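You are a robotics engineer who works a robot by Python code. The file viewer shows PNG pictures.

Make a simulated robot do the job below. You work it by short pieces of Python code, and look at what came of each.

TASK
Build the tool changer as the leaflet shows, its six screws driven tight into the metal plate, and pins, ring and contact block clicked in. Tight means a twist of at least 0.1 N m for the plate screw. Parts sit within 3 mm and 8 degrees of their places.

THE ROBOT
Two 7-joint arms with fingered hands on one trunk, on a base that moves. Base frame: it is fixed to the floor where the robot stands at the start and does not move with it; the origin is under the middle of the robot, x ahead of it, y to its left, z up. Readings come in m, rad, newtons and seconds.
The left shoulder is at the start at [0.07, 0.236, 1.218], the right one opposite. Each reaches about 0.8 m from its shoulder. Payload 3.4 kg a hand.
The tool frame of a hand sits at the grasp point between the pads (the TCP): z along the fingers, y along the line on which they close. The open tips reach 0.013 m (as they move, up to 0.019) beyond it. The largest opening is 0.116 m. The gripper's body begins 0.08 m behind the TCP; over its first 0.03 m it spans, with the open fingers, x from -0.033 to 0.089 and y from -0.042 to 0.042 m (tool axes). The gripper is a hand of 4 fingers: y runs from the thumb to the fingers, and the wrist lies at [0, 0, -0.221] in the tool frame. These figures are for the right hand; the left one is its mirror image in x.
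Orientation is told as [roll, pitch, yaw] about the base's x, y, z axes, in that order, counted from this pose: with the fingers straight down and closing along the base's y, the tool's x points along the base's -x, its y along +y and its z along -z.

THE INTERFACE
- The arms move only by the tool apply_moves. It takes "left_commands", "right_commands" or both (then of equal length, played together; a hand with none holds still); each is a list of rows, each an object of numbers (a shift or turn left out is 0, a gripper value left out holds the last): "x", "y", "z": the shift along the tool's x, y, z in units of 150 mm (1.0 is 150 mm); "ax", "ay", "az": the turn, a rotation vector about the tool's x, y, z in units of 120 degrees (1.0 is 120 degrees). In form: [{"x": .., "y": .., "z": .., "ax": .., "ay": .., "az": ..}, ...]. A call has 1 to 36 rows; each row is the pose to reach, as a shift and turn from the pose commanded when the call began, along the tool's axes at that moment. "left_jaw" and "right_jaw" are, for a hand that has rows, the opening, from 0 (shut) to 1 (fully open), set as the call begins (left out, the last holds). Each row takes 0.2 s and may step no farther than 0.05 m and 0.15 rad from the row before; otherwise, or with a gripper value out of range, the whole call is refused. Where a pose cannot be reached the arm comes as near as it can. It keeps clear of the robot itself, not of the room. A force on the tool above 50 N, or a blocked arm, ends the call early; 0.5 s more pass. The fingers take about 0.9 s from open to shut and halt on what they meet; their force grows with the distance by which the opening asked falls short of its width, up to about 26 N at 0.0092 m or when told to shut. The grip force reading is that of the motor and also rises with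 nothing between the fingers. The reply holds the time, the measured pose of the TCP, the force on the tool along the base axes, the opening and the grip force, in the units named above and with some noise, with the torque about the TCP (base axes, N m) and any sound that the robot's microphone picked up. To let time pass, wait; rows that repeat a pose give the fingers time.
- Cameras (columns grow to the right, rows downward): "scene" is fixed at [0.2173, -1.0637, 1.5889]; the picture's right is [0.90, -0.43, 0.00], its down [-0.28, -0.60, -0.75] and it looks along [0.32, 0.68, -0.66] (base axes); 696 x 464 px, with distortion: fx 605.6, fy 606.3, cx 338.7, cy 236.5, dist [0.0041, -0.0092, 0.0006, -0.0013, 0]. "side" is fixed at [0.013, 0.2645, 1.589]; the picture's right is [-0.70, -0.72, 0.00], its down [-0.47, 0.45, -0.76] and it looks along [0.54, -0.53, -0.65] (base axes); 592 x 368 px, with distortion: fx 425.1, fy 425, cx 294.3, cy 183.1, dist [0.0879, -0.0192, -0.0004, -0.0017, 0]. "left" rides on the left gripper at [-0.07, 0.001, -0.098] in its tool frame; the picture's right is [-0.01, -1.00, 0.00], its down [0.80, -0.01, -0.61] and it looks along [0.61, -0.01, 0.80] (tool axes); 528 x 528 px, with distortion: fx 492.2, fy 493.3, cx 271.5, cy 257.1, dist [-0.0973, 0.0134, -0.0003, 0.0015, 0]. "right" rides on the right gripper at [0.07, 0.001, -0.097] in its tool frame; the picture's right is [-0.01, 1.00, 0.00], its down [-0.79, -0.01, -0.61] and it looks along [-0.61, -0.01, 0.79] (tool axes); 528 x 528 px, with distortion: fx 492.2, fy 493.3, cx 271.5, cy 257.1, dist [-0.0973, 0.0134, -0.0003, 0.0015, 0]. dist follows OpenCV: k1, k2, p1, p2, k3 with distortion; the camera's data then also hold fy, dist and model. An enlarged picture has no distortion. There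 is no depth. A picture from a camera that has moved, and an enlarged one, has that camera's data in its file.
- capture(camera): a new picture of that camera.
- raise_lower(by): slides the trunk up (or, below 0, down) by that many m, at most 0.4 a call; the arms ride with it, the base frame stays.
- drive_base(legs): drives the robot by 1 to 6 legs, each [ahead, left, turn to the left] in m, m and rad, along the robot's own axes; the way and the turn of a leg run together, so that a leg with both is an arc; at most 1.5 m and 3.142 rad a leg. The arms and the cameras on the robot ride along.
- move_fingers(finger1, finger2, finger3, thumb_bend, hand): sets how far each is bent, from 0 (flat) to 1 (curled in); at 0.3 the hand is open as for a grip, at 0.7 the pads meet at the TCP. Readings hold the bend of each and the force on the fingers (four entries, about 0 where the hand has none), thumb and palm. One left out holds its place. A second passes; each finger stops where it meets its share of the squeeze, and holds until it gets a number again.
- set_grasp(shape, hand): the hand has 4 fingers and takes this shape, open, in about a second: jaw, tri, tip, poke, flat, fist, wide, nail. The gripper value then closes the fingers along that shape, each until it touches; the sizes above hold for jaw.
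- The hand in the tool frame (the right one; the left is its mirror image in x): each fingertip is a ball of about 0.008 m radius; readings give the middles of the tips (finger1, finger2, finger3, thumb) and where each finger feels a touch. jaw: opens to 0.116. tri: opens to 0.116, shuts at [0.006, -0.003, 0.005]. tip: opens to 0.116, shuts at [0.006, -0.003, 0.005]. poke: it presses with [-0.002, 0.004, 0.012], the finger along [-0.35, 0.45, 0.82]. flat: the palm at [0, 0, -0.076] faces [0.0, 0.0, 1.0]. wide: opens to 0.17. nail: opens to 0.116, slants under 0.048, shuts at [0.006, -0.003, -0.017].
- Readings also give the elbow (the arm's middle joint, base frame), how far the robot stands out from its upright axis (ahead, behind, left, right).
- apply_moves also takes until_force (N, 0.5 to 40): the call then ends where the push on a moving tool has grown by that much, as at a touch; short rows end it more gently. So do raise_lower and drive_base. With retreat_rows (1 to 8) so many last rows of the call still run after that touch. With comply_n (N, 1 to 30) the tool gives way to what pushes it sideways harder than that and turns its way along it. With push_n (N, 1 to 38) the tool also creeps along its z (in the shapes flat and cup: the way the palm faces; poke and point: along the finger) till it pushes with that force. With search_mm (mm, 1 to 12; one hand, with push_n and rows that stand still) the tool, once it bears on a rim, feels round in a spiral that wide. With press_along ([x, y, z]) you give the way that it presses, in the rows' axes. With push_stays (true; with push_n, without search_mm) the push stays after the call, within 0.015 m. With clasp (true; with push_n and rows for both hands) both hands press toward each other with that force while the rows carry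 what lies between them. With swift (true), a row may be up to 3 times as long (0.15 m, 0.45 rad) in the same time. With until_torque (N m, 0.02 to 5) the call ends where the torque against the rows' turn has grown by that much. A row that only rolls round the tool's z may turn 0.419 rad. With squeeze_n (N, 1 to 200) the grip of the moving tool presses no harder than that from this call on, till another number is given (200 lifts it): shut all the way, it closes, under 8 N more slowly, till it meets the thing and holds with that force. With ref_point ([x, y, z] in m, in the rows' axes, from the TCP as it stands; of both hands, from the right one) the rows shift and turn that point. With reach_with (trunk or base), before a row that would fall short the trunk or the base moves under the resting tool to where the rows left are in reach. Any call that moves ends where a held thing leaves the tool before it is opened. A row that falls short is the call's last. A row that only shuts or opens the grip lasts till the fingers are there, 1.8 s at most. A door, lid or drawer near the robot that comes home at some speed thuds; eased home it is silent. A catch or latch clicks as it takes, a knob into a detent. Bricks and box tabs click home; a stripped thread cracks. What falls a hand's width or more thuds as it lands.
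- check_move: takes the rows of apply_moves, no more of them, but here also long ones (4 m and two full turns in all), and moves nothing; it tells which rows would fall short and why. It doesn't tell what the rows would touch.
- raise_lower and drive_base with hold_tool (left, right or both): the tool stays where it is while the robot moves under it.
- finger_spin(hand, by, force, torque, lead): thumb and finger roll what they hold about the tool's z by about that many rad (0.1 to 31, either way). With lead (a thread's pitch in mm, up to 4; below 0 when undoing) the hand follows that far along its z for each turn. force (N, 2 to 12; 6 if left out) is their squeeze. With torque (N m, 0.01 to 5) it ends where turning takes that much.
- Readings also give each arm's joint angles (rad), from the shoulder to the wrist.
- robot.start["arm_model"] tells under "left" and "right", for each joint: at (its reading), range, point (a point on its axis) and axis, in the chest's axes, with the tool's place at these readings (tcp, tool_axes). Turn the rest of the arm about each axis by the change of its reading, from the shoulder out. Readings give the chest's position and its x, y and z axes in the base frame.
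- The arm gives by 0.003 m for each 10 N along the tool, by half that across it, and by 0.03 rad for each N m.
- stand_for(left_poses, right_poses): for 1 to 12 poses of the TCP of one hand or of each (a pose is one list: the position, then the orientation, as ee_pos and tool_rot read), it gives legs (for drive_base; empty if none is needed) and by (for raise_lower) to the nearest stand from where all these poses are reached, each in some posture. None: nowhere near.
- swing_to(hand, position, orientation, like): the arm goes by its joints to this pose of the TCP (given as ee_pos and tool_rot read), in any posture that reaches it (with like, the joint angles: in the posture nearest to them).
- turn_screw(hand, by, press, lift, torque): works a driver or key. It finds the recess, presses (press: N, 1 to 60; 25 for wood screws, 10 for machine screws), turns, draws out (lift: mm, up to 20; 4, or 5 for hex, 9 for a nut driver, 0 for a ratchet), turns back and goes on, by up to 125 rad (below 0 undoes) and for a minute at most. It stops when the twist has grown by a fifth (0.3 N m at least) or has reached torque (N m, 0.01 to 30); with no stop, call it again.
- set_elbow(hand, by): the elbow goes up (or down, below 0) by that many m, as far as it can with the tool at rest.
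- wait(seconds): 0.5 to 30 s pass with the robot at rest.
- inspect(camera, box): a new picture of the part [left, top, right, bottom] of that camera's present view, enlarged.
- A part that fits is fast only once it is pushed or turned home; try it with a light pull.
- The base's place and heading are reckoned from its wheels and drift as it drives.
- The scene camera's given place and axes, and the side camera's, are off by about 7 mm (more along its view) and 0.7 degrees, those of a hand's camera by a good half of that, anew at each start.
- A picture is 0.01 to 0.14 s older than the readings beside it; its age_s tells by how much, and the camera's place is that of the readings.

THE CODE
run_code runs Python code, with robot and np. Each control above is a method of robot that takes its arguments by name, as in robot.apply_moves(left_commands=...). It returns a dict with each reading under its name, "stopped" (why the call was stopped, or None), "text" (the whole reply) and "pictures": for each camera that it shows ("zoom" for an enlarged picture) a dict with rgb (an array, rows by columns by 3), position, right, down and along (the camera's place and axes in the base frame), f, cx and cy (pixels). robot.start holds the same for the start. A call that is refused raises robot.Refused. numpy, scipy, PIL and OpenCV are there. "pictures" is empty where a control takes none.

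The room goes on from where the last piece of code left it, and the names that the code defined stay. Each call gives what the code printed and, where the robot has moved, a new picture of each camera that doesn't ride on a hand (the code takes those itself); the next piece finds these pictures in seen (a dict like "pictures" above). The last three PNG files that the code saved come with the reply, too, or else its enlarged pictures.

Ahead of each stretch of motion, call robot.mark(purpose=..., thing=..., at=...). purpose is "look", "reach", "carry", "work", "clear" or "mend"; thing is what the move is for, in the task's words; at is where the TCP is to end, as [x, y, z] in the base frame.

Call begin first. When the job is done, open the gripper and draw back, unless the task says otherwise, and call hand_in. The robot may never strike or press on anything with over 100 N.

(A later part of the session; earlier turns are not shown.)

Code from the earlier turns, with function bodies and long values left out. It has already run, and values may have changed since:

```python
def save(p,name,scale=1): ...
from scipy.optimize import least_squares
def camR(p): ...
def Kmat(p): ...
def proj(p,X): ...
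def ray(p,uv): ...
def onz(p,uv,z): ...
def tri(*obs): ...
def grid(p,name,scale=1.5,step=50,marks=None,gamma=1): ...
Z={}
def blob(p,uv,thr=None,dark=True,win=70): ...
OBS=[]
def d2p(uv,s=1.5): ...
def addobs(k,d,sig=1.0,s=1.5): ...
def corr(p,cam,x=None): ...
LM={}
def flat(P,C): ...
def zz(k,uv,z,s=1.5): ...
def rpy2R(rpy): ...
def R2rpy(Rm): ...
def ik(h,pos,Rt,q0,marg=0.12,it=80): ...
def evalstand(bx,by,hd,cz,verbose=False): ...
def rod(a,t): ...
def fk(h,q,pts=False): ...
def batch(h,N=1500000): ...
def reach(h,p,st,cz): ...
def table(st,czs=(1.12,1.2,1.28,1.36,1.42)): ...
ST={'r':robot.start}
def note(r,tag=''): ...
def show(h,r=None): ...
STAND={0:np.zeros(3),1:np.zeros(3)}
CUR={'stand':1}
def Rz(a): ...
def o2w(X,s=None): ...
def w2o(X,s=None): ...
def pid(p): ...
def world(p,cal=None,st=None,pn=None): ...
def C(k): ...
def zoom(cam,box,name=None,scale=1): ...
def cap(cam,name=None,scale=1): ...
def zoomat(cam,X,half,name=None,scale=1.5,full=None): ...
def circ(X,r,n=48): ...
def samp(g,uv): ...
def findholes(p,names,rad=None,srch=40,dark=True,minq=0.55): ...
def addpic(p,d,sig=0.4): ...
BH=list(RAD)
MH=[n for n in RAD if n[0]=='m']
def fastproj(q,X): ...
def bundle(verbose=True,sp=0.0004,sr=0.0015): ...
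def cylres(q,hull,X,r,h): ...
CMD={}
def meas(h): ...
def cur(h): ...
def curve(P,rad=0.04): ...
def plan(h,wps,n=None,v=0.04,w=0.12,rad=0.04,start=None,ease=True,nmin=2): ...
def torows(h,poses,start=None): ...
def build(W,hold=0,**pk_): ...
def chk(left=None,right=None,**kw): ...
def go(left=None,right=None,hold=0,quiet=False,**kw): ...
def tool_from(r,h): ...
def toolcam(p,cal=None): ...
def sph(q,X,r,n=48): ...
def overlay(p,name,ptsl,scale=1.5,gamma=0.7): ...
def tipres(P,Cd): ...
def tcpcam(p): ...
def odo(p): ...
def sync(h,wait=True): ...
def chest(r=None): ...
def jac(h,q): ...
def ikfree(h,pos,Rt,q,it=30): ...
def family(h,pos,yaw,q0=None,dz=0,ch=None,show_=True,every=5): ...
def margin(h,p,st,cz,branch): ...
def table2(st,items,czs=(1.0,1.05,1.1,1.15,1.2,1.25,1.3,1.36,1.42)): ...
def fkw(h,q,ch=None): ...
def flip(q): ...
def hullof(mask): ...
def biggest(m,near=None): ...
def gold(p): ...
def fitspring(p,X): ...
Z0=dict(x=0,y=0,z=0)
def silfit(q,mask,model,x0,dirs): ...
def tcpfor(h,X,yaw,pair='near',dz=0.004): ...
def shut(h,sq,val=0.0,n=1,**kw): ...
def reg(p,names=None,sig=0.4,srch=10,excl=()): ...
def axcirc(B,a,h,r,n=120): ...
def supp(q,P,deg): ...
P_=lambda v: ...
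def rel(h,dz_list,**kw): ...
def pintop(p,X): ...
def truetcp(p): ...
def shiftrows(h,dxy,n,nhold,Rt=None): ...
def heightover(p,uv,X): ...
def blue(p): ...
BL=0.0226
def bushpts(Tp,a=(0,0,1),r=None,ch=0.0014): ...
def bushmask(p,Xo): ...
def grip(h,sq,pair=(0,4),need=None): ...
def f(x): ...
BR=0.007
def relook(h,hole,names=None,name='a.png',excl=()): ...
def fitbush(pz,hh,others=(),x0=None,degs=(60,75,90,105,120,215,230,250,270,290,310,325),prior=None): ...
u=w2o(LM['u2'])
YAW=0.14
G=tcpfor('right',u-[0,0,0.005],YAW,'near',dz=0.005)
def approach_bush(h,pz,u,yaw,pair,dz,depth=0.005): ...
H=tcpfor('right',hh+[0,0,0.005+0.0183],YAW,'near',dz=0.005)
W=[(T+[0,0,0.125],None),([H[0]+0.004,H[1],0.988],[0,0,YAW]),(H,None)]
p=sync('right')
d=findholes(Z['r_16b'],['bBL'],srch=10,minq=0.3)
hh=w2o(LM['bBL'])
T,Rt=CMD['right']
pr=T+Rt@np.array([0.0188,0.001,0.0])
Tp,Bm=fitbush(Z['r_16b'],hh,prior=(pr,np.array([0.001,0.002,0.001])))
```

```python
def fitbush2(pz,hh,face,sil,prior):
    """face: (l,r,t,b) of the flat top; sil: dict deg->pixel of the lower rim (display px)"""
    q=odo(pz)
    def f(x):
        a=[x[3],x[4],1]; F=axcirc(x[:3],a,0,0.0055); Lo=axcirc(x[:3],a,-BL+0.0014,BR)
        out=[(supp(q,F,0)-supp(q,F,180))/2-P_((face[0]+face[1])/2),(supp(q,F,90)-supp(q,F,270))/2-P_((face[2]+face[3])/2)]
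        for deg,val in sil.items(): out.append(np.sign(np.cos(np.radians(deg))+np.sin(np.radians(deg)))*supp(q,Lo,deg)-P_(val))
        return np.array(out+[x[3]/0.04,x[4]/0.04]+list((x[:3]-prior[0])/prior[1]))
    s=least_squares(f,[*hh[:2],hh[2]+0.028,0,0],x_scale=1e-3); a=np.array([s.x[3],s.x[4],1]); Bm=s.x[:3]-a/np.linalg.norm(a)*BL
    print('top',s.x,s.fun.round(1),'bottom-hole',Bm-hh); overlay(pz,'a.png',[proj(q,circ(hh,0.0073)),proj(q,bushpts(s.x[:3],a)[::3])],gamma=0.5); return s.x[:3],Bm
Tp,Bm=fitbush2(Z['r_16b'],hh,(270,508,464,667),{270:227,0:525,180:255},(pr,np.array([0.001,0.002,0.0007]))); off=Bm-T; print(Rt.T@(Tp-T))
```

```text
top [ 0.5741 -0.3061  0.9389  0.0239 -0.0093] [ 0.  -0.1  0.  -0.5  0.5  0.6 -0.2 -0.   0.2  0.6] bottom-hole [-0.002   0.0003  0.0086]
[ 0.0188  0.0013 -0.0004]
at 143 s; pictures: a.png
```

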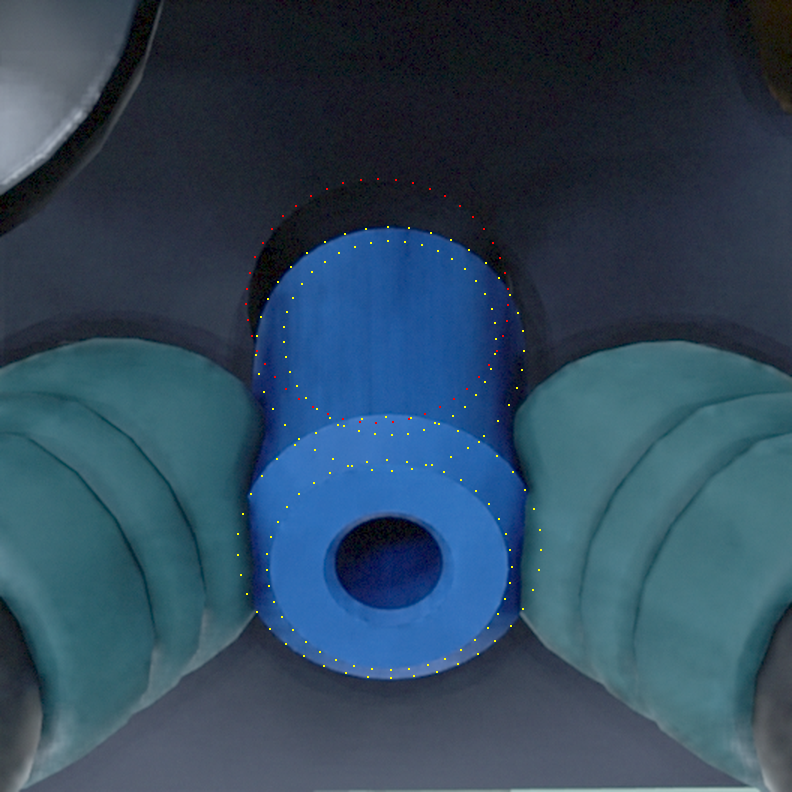

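```python
dxy=np.array([0.0015,-0.0003,0])
r=go(right=[(T+dxy+[0,0,-0.005],None),(T+dxy+[0,0,-0.018],None)],v=0.0025,rad=0.002,ease=False,until_force=4)
p=sync('right'); print('bottom at',CMD['right'][0]+off,'hole',hh); print(ST['r'].get('right_touch'))
grid(zoomat('right',LM['bBL']+[0,0,0.01],0.02),'a.png',gamma=0.6)
```

```text
right t 145.8 stop stopped in row 8 (right hand): the force on the tool changed by as much as was asked; the commanded pose now lies on the row's line, as far along as the tool got pos [ 0.5953 -0.3047  0.9218] rot [-0.004  0.005  0.138] F [-0.2, 0.1, 0.1] T [-0.01, -0.03, 0.04] w 0.0043 gf 7.8 ff [8.4, 0.1, 0.0, 0.1, 8.2, 0.1]
    right joints allow a turn about the tool's z of: [3.491, -2.618] | stopped in row 8 (right hand): the force on the tool changed by as much as was asked; the commanded pose now lies on the row's line, as far along as the tool got
    err mm [1.  0.4 1.3] mrad [ 0.5  2.5 -1.3] q [1.222, 0.415, -1.422, 1.819, 1.262, -1.653, -0.281] elb [0.5231, -0.6001, 1.1292] chest z 1.2132
right TCPcam [ 0.5965 -0.3053  0.9207] [-0.0055  0.002   0.1386] reading [ 0.5951 -0.3046  0.9216] F [-1.2, -1.0, 1.1]
bottom at [ 0.5772 -0.3064  0.8985] hole [ 0.5755 -0.3062  0.9077]
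[[0.0174, 0.009, 0.0055], None, None, [0.0188, -0.0058, 0.0052]]
at 146 s; pictures: scene, side, a.png
```

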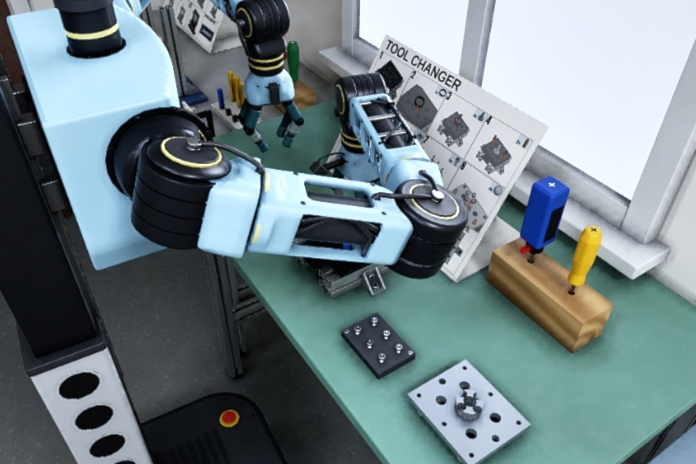

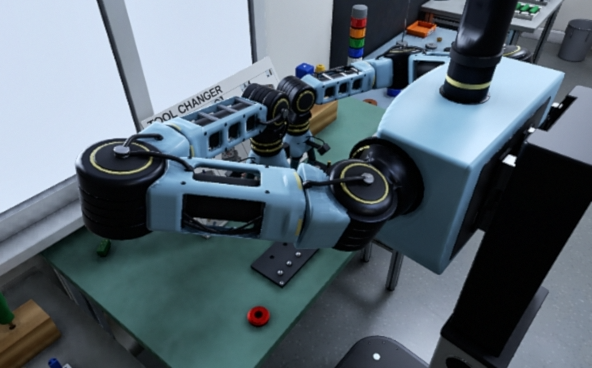

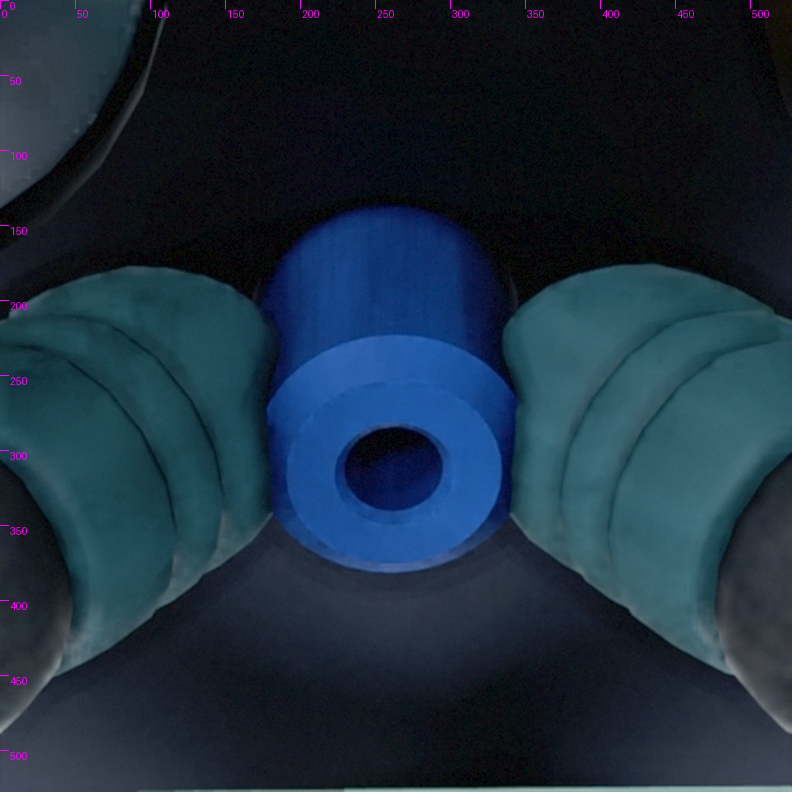

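```python
q=odo(Z['sc_tool']); print('sill corner low',w2o(tri((C('sc_tool'),d2p((822,397))),(C('r_tool'),d2p((334,546))))[0]))
print('sill top corner etc',[onz(q,d2p(u),0.896) for u in [(828,367),(953,281),(862,268),(777,211),(600,215)]])
print('wall foot',onz(q,d2p((1040,487)),0.8395),onz(q,d2p((880,380)),0.8395))
print('leaf top R',tri((odo(Z['sc_0']),(548,126)),(odo(seen['side']|{'cam':'side'}),(271,56))) if False else '')
q0=odo(Z['sc_0']); BLc=onz(q0,(458,281),0.8395); print('leaf bottom R',BLc)
ex=np.array([np.cos(0.143),np.sin(0.143),0])
s=least_squares(lambda x:proj(q0,BLc+ex*x[0]+[0,0,x[1]])[0]-[548,126],[0.13,0.28]); LTR=BLc+ex*s.x[0]+[0,0,s.x[1]]; print('leaf top R',LTR,s.fun)
for n in ['wFLt','wFRt','wBRt','eTop','yTop','eHole']: print(n,w2o(LM[n]))
rim=tri((odo(Z['r_1b']),d2p((429,637))),(odo(Z['sc_tool']),d2p((577,354))))[0]; print('rim',rim)
print(onz(odo(Z['r_1b']),d2p((429,637)),0.8615),onz(odo(Z['sc_tool']),d2p((577,354)),0.8615))
zoom('scene',[440,150,640,330],'a.png',1.5)
```

```text
sill corner low [ 0.9584 -0.6156  0.8725]
sill top corner etc [array([ 0.951 , -0.6167,  0.896 ]), array([ 1.0487, -0.5981,  0.896 ]), array([ 1.0167, -0.5729,  0.896 ]), array([ 1.011 , -0.5239,  0.896 ]), array([ 0.9301, -0.4895,  0.896 ])]
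wall foot [ 1.0401 -0.6822  0.8395] [ 1.0272 -0.5986  0.8395]
leaf top R 
leaf bottom R [ 0.7121 -0.4691  0.8395]
leaf top R [ 0.8515 -0.449   1.1045] [-0. -0.]
wFLt [ 0.7572 -0.4888  0.9095]
wFRt [ 0.784  -0.6767  0.9095]
wBRt [ 0.8527 -0.6671  0.9097]
eTop [ 0.797  -0.5361  1.0662]
yTop [ 0.8129 -0.6177  1.0364]
eHole [ 0.7992 -0.5359  0.9096]
rim [ 0.8873 -0.5357  0.859 ]
[ 0.8846 -0.537   0.8615] [ 0.8853 -0.5374  0.8615]
at 146 s; pictures: a.png
```

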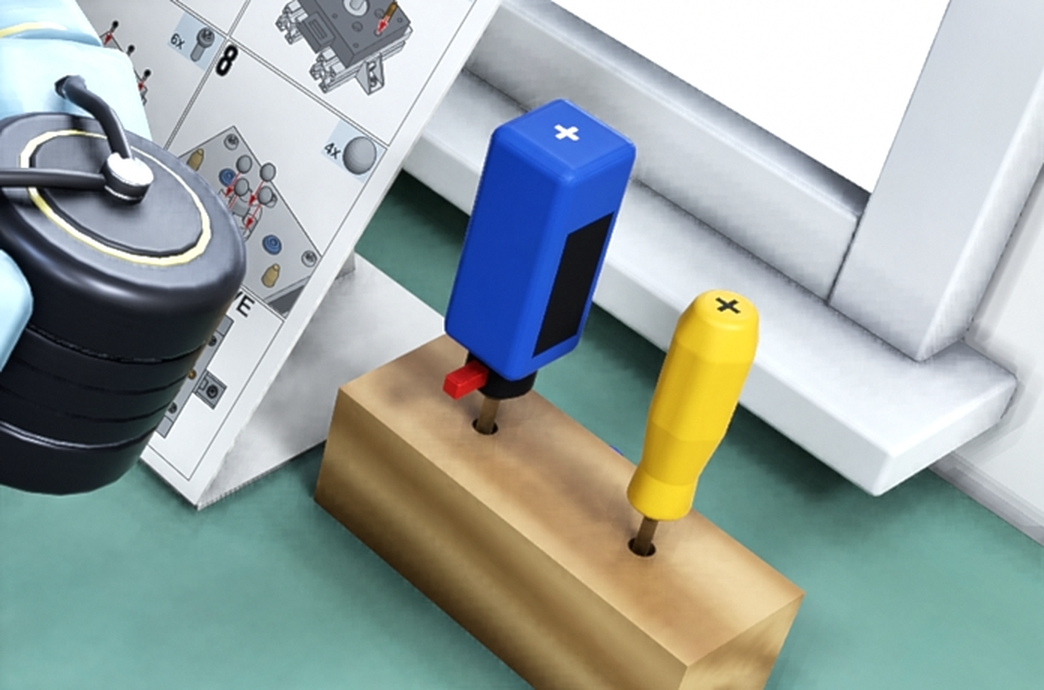

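```python
U4=np.array([0.880,-0.540,0.8623]); PSI4=0.143-np.pi
G4=tcpfor('right',U4-[0,0,0.005],PSI4,'far',0.005); print(G4)
def boxpts(c,sx,sy,z0,z1,yaw=0.143,n=5):
    g=np.array([[a,b,z] for a in np.linspace(-sx,sx,n) for b in np.linspace(-sy,sy,n) for z in np.linspace(z0,z1,8)]); return g@Rz(yaw).T+[c[0],c[1],0]
OBST={'edrv':boxpts([0.797,-0.536],0.021,0.019,0.94,1.067),'ydrv':boxpts([0.813,-0.618],0.014,0.014,0.93,1.037),
 'leaf':np.array([BLc+(LTR-BLc)*s+t*np.array([-np.sin(0.143),np.cos(0.143),0]) for s in np.linspace(0,1,25) for t in np.linspace(0,0.43,30)])}
def segd(P,a,b):
    d=b-a; t=np.clip((P-a)@d/(d@d),0,1); return np.linalg.norm(P-a-t[:,None]*d,axis=1).min()
def armclear(h,q,ch):
    T,Rt,P=fkw(h,q,ch); return {k:round(min(segd(O,P[3],P[5])-0.042,segd(O,P[1],P[3])-0.055),3) for k,O in OBST.items()}
def chestat(st,cz): return (np.array([st[0],st[1],cz]),Rz(st[2]))
for st,cz in [((0.25,-0.38,0.5),1.22),((0.25,-0.38,0.5),1.29),((0.27,-0.36,0.4),1.22),((0.27,-0.36,0.4),1.3),((0.26,-0.42,0.55),1.28)]:
    ch=chestat(st,cz); print(st,cz)
    for z in (0.862,1.0,1.11):
        F=family('right',[G4[0],G4[1],z],PSI4,q0=[1.4,0.5,-1.4,1.0,1.3,-1.3,2.0],ch=ch,show_=False)
        F=[f for f in F if f[2]>0.12]
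        if not F: print('   none'); continue
        best=max(F,key=lambda f:f[1][2]); mid=min(F,key=lambda f:abs(f[0][2]+1.4))
        print('  z',z,'high',best[0].round(2),best[1].round(3),armclear('right',best[0],ch),'| usual',mid[1].round(3),armclear('right',mid[0],ch))
```

```text
[ 0.8988 -0.5373  0.8623]
(0.25, -0.38, 0.5) 1.22
  z 0.862 high [ 1.81  0.99 -2.44  1.28  1.94 -1.    2.04] [ 0.671 -0.666  1.24 ] {'edrv': np.float64(0.017), 'ydrv': np.float64(0.049), 'leaf': np.float64(0.06)} | usual [ 0.651 -0.694  1.166] {'edrv': np.float64(0.005), 'ydrv': np.float64(0.031), 'leaf': np.float64(0.06)}
  z 1.0 high [ 2.18  1.09 -2.43  1.4   1.89 -1.33  2.08] [ 0.647 -0.697  1.285] {'edrv': np.float64(0.127), 'ydrv': np.float64(0.159), 'leaf': np.float64(0.112)} | usual [ 0.647 -0.709  1.21 ] {'edrv': np.float64(0.113), 'ydrv': np.float64(0.138), 'leaf': np.float64(0.112)}
  z 1.11 high [ 2.4   1.03 -2.43  1.32  1.98 -1.56  2.04] [ 0.636 -0.691  1.322] {'edrv': np.float64(0.221), 'ydrv': np.float64(0.249), 'leaf': np.float64(0.206)} | usual [ 0.654 -0.697  1.244] {'edrv': np.float64(0.185), 'ydrv': np.float64(0.203), 'leaf': np.float64(0.2)}
(0.25, -0.38, 0.5) 1.29
  z 0.862 high [ 1.58  0.89 -2.39  1.11  2.02 -0.86  1.97] [ 0.682 -0.639  1.271] {'edrv': np.float64(0.022), 'ydrv': np.float64(0.057), 'leaf': np.float64(0.059)} | usual [ 0.653 -0.672  1.204] {'edrv': np.float64(0.009), 'ydrv': np.float64(0.041), 'leaf': np.float64(0.06)}
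  z 1.0 high [ 1.99  1.07 -2.41  1.37  1.88 -1.17  2.08] [ 0.658 -0.687  1.332] {'edrv': np.float64(0.131), 'ydrv': np.float64(0.166), 'leaf': np.float64(0.112)} | usual [ 0.647 -0.706  1.258] {'edrv': np.float64(0.123), 'ydrv': np.float64(0.153), 'leaf': np.float64(0.112)}
  z 1.11 high [ 2.25  1.09 -2.41  1.39  1.9  -1.43  2.08] [ 0.642 -0.698  1.365] {'edrv': np.float64(0.231), 'ydrv': np.float64(0.262), 'leaf': np.float64(0.206)} | usual [ 0.649 -0.707  1.29 ] {'edrv': np.float64(0.21), 'ydrv': np.float64(0.233), 'leaf': np.float64(0.205)}
(0.27, -0.36, 0.4) 1.22
  z 0.862 high [ 1.8   0.9  -2.43  1.29  1.95 -0.98  2.04] [ 0.672 -0.664  1.243] {'edrv': np.float64(0.017), 'ydrv': np.float64(0.05), 'leaf': np.float64(0.06)} | usual [ 0.649 -0.694  1.161] {'edrv': np.float64(0.004), 'ydrv': np.float64(0.029), 'leaf': np.float64(0.06)}
  z 1.0 high [ 2.15  0.99 -2.42  1.42  1.94 -1.29  2.07] [ 0.646 -0.692  1.294] {'edrv': np.float64(0.128), 'ydrv': np.float64(0.161), 'leaf': np.float64(0.112)} | usual [ 0.647 -0.709  1.209] {'edrv': np.float64(0.113), 'ydrv': np.float64(0.137), 'leaf': np.float64(0.112)}
  z 1.11 high [ 2.37  0.93 -2.43  1.34  2.04 -1.52  2.02] [ 0.633 -0.686  1.333] {'edrv': np.float64(0.224), 'ydrv': np.float64(0.253), 'leaf': np.float64(0.206)} | usual [ 0.653 -0.697  1.247] {'edrv': np.float64(0.186), 'ydrv': np.float64(0.205), 'leaf': np.float64(0.2)}
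(0.27, -0.36, 0.4) 1.3
  z 0.862 high [ 1.57  0.77 -2.44  1.09  2.08 -0.82  1.95] [ 0.685 -0.631  1.279] {'edrv': np.float64(0.023), 'ydrv': np.float64(0.058), 'leaf': np.float64(0.059)} | usual [ 0.651 -0.668  1.204] {'edrv': np.float64(0.009), 'ydrv': np.float64(0.042), 'leaf': np.float64(0.06)}
  z 1.0 high [ 1.95  0.97 -2.41  1.38  1.91 -1.12  2.07] [ 0.66  -0.681  1.345] {'edrv': np.float64(0.132), 'ydrv': np.float64(0.167), 'leaf': np.float64(0.112)} | usual [ 0.647 -0.704  1.261] {'edrv': np.float64(0.124), 'ydrv': np.float64(0.154), 'leaf': np.float64(0.112)}
  z 1.11 high [ 2.21  0.99 -2.41  1.41  1.95 -1.36  2.06] [ 0.642 -0.694  1.383] {'edrv': np.float64(0.233), 'ydrv': np.float64(0.265), 'leaf': np.float64(0.206)} | usual [ 0.648 -0.707  1.297] {'edrv': np.float64(0.213), 'ydrv': np.float64(0.236), 'leaf': np.float64(0.206)}
(0.26, -0.42, 0.55) 1.28
  z 0.862 high [ 1.64  0.94 -2.4   1.25  1.92 -0.86  2.13] [ 0.701 -0.671  1.273] {'edrv': np.float64(0.024), 'ydrv': np.float64(0.056), 'leaf': np.float64(0.06)} | usual [ 0.673 -0.705  1.201] {'edrv': np.float64(0.013), 'ydrv': np.float64(0.039), 'leaf': np.float64(0.06)}
  z 1.0 high [ 2.04  1.12 -2.4   1.48  1.82 -1.2   2.21] [ 0.676 -0.718  1.324] {'edrv': np.float64(0.131), 'ydrv': np.float64(0.165), 'leaf': np.float64(0.112)} | usual [ 0.668 -0.734  1.252] {'edrv': np.float64(0.123), 'ydrv': np.float64(0.151), 'leaf': np.float64(0.112)}
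  z 1.11 high [ 2.3   1.13 -2.39  1.48  1.88 -1.46  2.19] [ 0.662 -0.728  1.355] {'edrv': np.float64(0.23), 'ydrv': np.float64(0.259), 'leaf': np.float64(0.206)} | usual [ 0.67  -0.734  1.286] {'edrv': np.float64(0.212), 'ydrv': np.float64(0.229), 'leaf': np.float64(0.206)}
at 146 s; pictures: none, as the robot has not moved
```

```python
print('things on the floor',onz(odo(Z['l_1']),d2p((610,602)),0.0),onz(odo(Z['l_1']),d2p((612,615)),0.15),onz(odo(Z['l_1']),d2p((68,545)),0.0))
T,Rt=CMD['right']
robot.mark(purpose='clear',thing='bushing',at=list(T+[0,0,0.06]))
r=note(robot.apply_moves(right_commands=[Z0]*2,right_jaw=0.22),'open'); show('right')
W=[(T+[0,0,0.075],None),([0.56,-0.48,1.03],[0,0,-1.6]),([0.525,-0.665,1.06],[0,0,-3.4])]
chk(right=W,w=0.138,rad=[0.03,0.05])
```

```text
things on the floor [-1.0359 -1.0351  0.    ] [-0.8882 -0.9711  0.15  ] [-0.9009  0.4876  0.    ]
right t 148.0 stop None pos [ 0.595  -0.3045  0.9213] rot [-0.004  0.004  0.138] F [-0.1, -0.3, -0.1] T [-0.02, -0.02, -0.02] w 0.0254 gf 0.0 ff [0.0, 0.0, 0.0, 0.1, 0.1, 0.1]
    right joints allow a turn about the tool's z of: [3.491, -2.618]
30 rows: right hand would fall short: row 27, 28, 29, 30 (row 27: joint 7 at its end (1 is at the shoulder); short by 0.003 m and 1.03 rad; another posture of the arm reaches the last pose; with reach_with the robot looks for a place from which the rows are in reach)
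right fingertips at the last pose, as now bent (base frame): [[0.536, -0.691, 1.055], [0.501, -0.675, 1.056], [0.509, -0.645, 1.055], [0.547, -0.651, 1.055]]
at 148 s; pictures: scene, side
```

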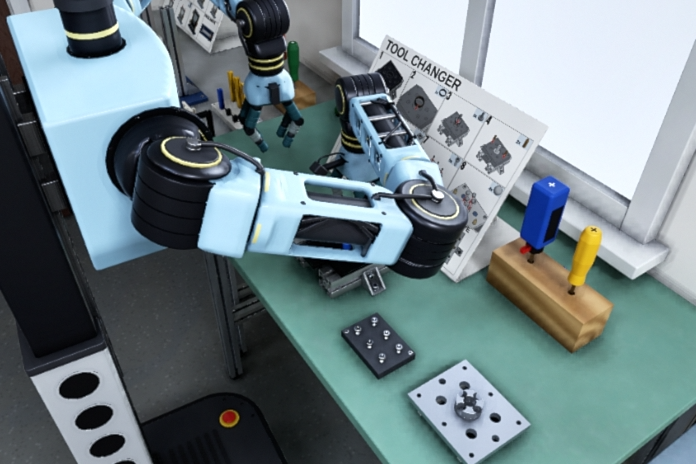

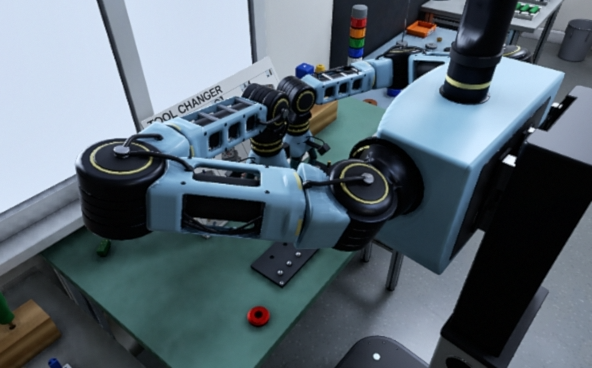

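```python
W=[(T+[0,0,0.075],None),([0.56,-0.48,1.03],[0,0,-1.35]),([0.525,-0.665,1.06],[0,0,-2.85])]
c_=chk(right=W,w=0.138,rad=[0.03,0.05]); assert 'every row' in c_['text']
robot.mark(purpose='reach',thing='bushing',at=[0.525,-0.665,1.06])
r=go(right=W,w=0.138,rad=[0.03,0.05])
Z['sc_17']=zoomat('scene',LM['c']+[0,0,0.015],0.06); grid(Z['sc_17'],'a.png',gamma=0.7)
```

```text
26 rows: every row is in reach
right fingertips at the last pose, as now bent (base frame): [[0.548, -0.68, 1.055], [0.51, -0.686, 1.056], [0.501, -0.655, 1.055], [0.536, -0.641, 1.055]]
right t 154.4 stop None pos [ 0.5243 -0.6648  1.0593] rot [-0.01  -0.001 -2.845] F [0.0, 0.1, -0.1] T [-0.03, 0.03, 0.0] w 0.0264 gf 0.1 ff [0.1, 0.1, 0.1, 0.0, 0.0, 0.0]
    right joints allow a turn about the tool's z of: [1.047, -4.712]
    err mm [-0.7  0.2 -0.7] mrad [9.3 3.9 5. ] q [1.285, 1.798, -1.07, 2.281, 1.773, -1.693, 1.85] elb [0.2557, -0.8053, 1.2397] chest z 1.2148
at 154 s; pictures: scene, side, a.png
```

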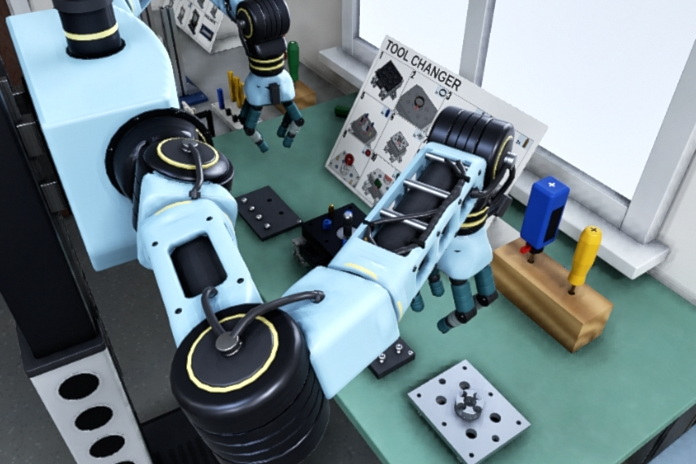

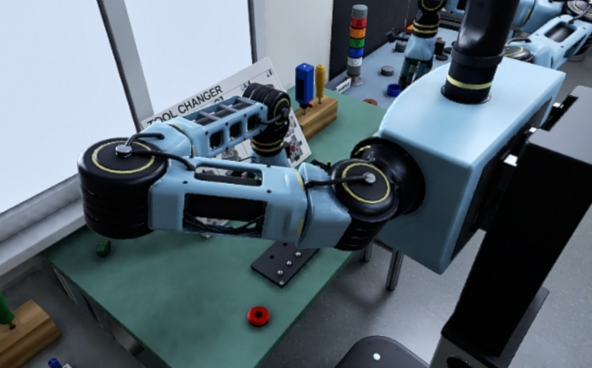

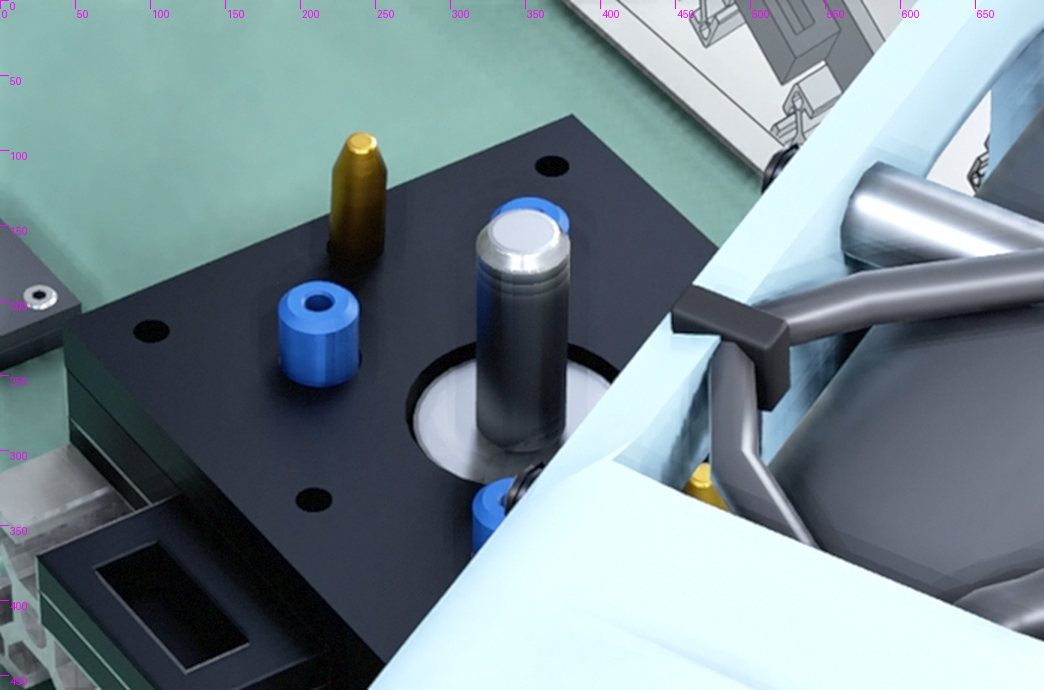

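```python
addobs('sc_17',dict(k1=(94,568),k2=(159,541),k3=(249,645),k4=(186,672)),sig=1)
addobs('r_14',dict(k4=(490,109),k1=(655,111),k2=(643,177),k3=(489,176)),sig=0.8)
robot.mark(purpose='reach',thing='bushing',at=[0.72,-0.58,1.12])
r=note(robot.raise_lower(by=0.06),'raise'); show('right')
r=note(robot.drive_base(legs=[[0.043,-0.117,0.462]]),'drive2'); show('right'); show('left'); print(r['robot x, y, heading'],r['chest position'])
STAND[2]=STAND[1].copy(); CUR['stand']=2
p=sync('right'); Z['r_18']=p; grid(p,'a.png',gamma=0.7); p=sync('left',False); Z['l_18']=p; grid(p,'b.png',gamma=0.7)
```

```text
right t 155.6 stop None pos [ 0.525  -0.6633  1.1179] rot [-0.01  -0.001 -2.845] F [0.9, 0.8, 0.4] T [-0.03, -0.02, -0.03] w 0.0264 gf 0.0 ff [0.0, 0.0, 0.0, 0.0, 0.1, 0.0]
right t 157.8 stop None pos [ 0.729  -0.5731  1.1186] rot [-0.005  0.002 -2.38 ] F [-0.2, 0.2, -0.5] T [-0.01, -0.04, -0.01] w 0.0264 gf 0.0 ff [0.1, 0.1, 0.0, 0.0, 0.0, 0.0]
left t 157.8 stop None pos [ 0.4703 -0.1147  1.0603] rot [0.005 0.002 1.96 ] F [0.0, -0.6, -0.3] T [-0.03, -0.03, 0.03] w 0.0264 gf 0.0 ff [0.0, 0.0, 0.0, 0.0, 0.0, 0.1]
[0.2613, -0.4016, 0.523] [0.2639, -0.3991, 1.2755]
right TCPcam [ 0.7283 -0.5721  1.1195] [-0.0071  0.0016 -2.3794] reading [ 0.7274 -0.572   1.1189] F [-0.8, 0.7, 0.5]
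left TCPcam [ 0.4707 -0.115   1.0588] [0.0052 0.004  1.9627] reading [ 0.4704 -0.1153  1.0607] F [0.4, -0.6, -0.2]
at 158 s; pictures: scene, side, a.png, b.png
```

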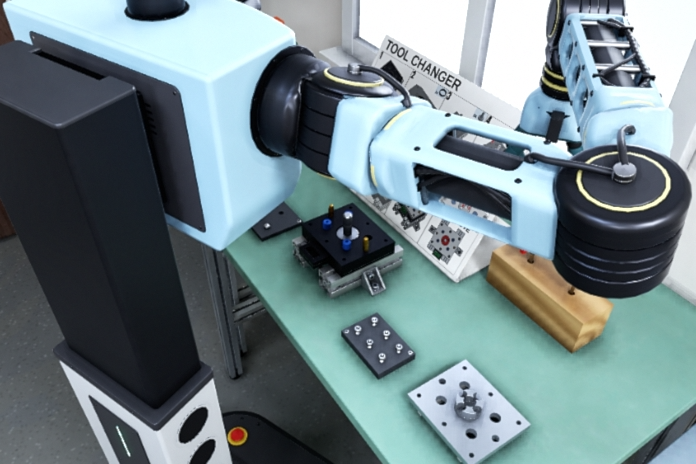

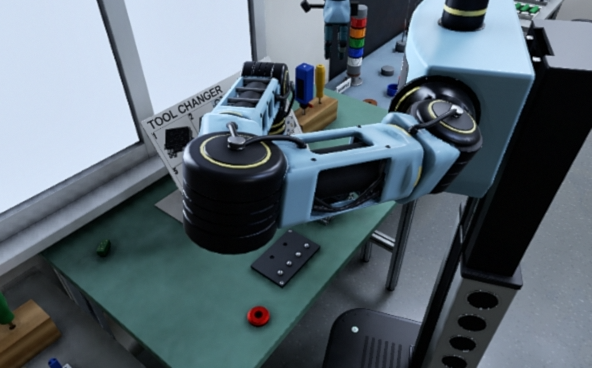

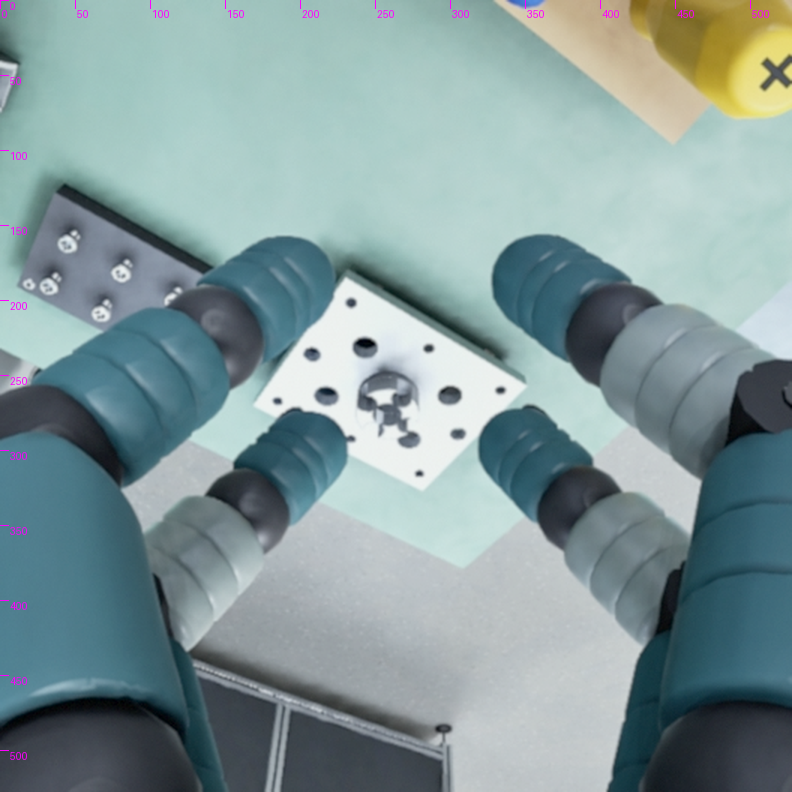

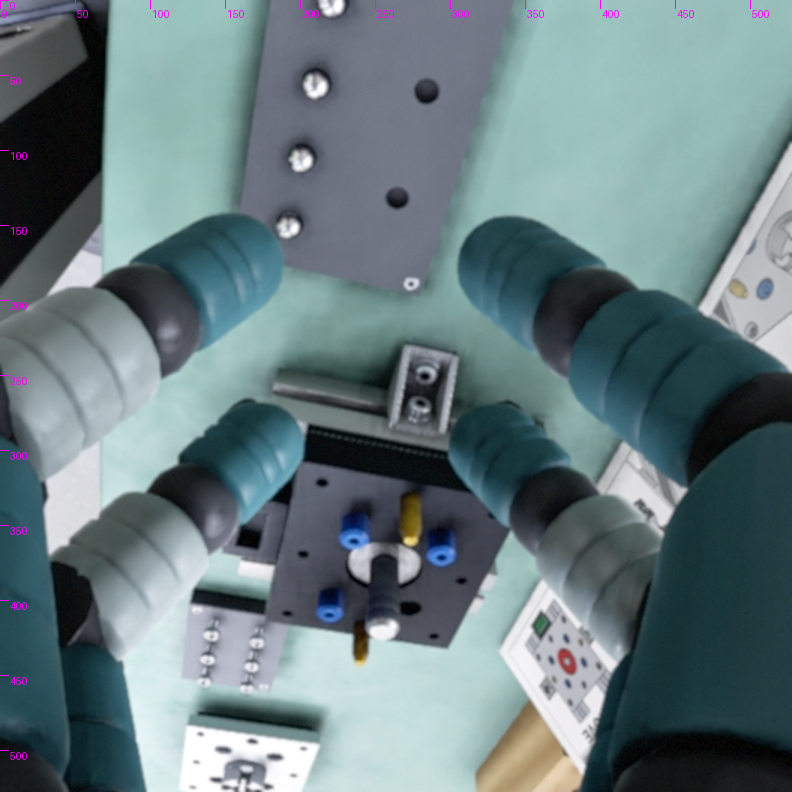

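```python
addobs('r_18',dict(yTop=(777,73),wFRt=(674,144)),sig=0.7); addobs('l_18',dict(qBR=(411,284),ball2=(316,84),ball3=(301,158),ball4=(288,226),rodTop=(383,628)),sig=0.7)
bundle(False,sp=0.0007)
SH=[n for n in BH if n[0]=='s']
p=zoomat('left',LM['c'],0.075); d=reg(p,SH+['bBR'],srch=20); grid(p,'a.png',gamma=0.7,marks=d.values()); Z['l_18b']=p
p=zoomat('right',(LM['mpL']+LM['mpR'])/2,0.075); d=reg(p,MH,srch=20); grid(p,'b.png',marks=d.values())
bundle(sp=0.0007)
U4w=o2w(U4,STAND[1]); U4=w2o(U4w); print(U4, w2o(LM['eTop']))
```

```text
left ['sFL', 'sBM', 'sBR', 'sFM', 'sFR', 'bBR']
right ['mbBL', 'mbFL', 'mbFR', 'mpL', 'mpR', 'msBL', 'msBM', 'msBR', 'msFL', 'msFM']
scene [-3.6382 -4.7061 -5.8754 -7.341   4.8639  4.0477] sd [1.4 1.  1.1 0.9 1.3 1.1]
side [-1.5401 -2.4591 -4.8734 -4.3606  1.7415 -1.2559] sd [1.4 1.3 1.2 1.1 1.3 1.2]
left [ 5.2219 -2.7754 -1.2827  3.0933 -6.5352 -0.9385] sd [0.3 0.3 0.4 1.  1.  1. ]
right [-1.4343 -4.1055 -9.6183  1.6824 -0.6395  1.2088] sd [0.2 0.3 0.4 0.8 0.9 0.9]
stand {1: array([ 0.0066, -0.0048,  0.0004]), 2: array([ 0.0064, -0.0073, -0.0035])} centre(odom) [ 0.5583 -0.3376  0.9078]
pose noise rms [0.4692 0.3594 0.3653 0.5334 0.5336 0.505 ]
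bad [('r_16', 'rodTop', array([-1. ,  4.9])), ('l_18', 'rodTop', array([-0.4,  4.4]))]
[ 0.881  -0.5362  0.8623] [ 0.798  -0.5326  1.0661]
at 158 s; pictures: a.png, b.png
```

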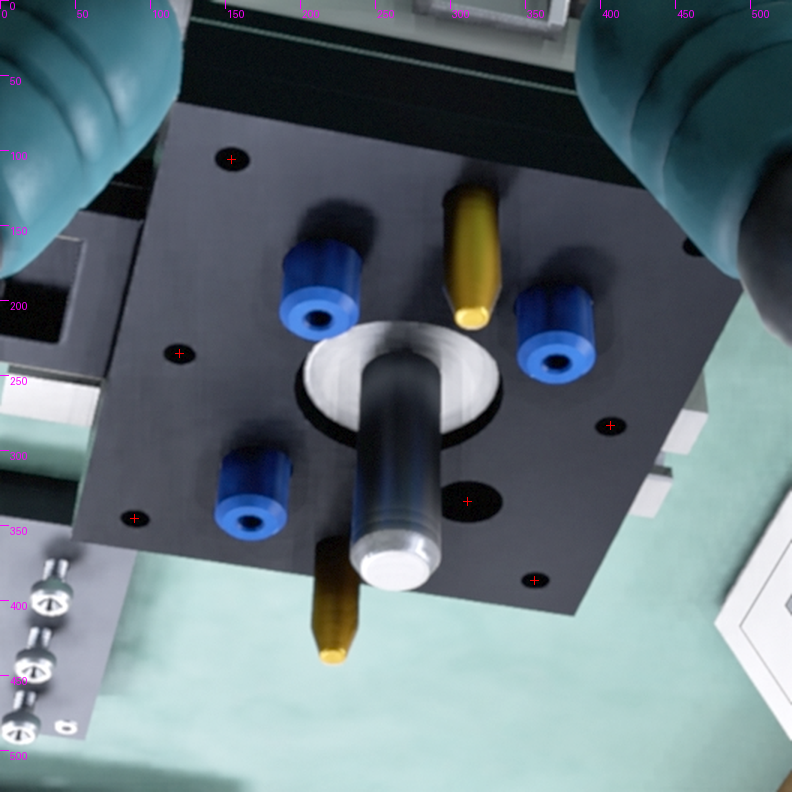

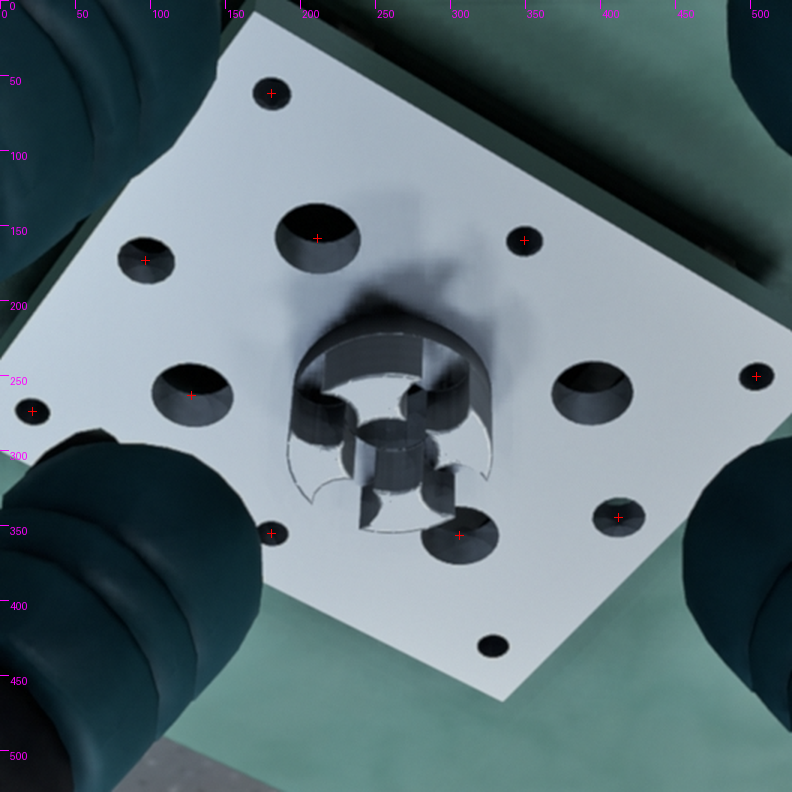

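```python
OBS[:]=[o for o in OBS if (o[1],o[2]) not in(('r_16','rodTop'),('l_18','rodTop'))]
G4=tcpfor('right',U4-[0,0,0.005],PSI4,'far',0.005); print(G4)
CMD['right']=truetcp(Z['r_18'])
W=[([G4[0],G4[1]-0.003,1.125],[0,0,PSI4]),([G4[0],G4[1],1.02],None)]
c_=chk(right=W+[(G4,None)],rad=0.03); assert 'every row' in c_['text']
robot.mark(purpose='reach',thing='bushing',at=list(G4))
r=go(right=W,rad=0.03,v=0.03)
p=sync('right'); Z['r_19']=p; grid(p,'a.png',gamma=0.7)
print(armclear('right',ST['r']['right_joint angles'],chest()))
```

```text
[ 0.8998 -0.5335  0.8623]
14 rows: every row is in reach
right fingertips at the last pose, as now bent (base frame): [[0.921, -0.552, 0.858], [0.884, -0.557, 0.857], [0.878, -0.516, 0.858], [0.915, -0.511, 0.858]]
right t 161.2 stop None pos [ 0.8977 -0.5336  1.019 ] rot [ 0.002 -0.001 -3.001] F [0.2, 0.5, 0.7] T [-0.03, -0.02, -0.01] w 0.0264 gf 0.0 ff [0.1, 0.0, 0.0, 0.0, 0.1, 0.0]
    right joints allow a turn about the tool's z of: [0.698, -5.061]
    err mm [-2.1 -0.1 -1. ] mrad [-2.1  0.7 -2.4] q [1.143, 1.234, -1.138, 1.522, 1.428, -1.588, 2.213] elb [0.6573, -0.7277, 1.2405] chest z 1.2772
right TCPcam [ 0.8991 -0.5344  1.0201] [ 0.0014  0.0008 -3.    ] reading [ 0.8976 -0.5337  1.019 ] F [-0.8, 0.0, -0.1]
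{'edrv': np.float64(0.136), 'ydrv': np.float64(0.163), 'leaf': np.float64(0.126)}
at 162 s; pictures: scene, side, a.png
```

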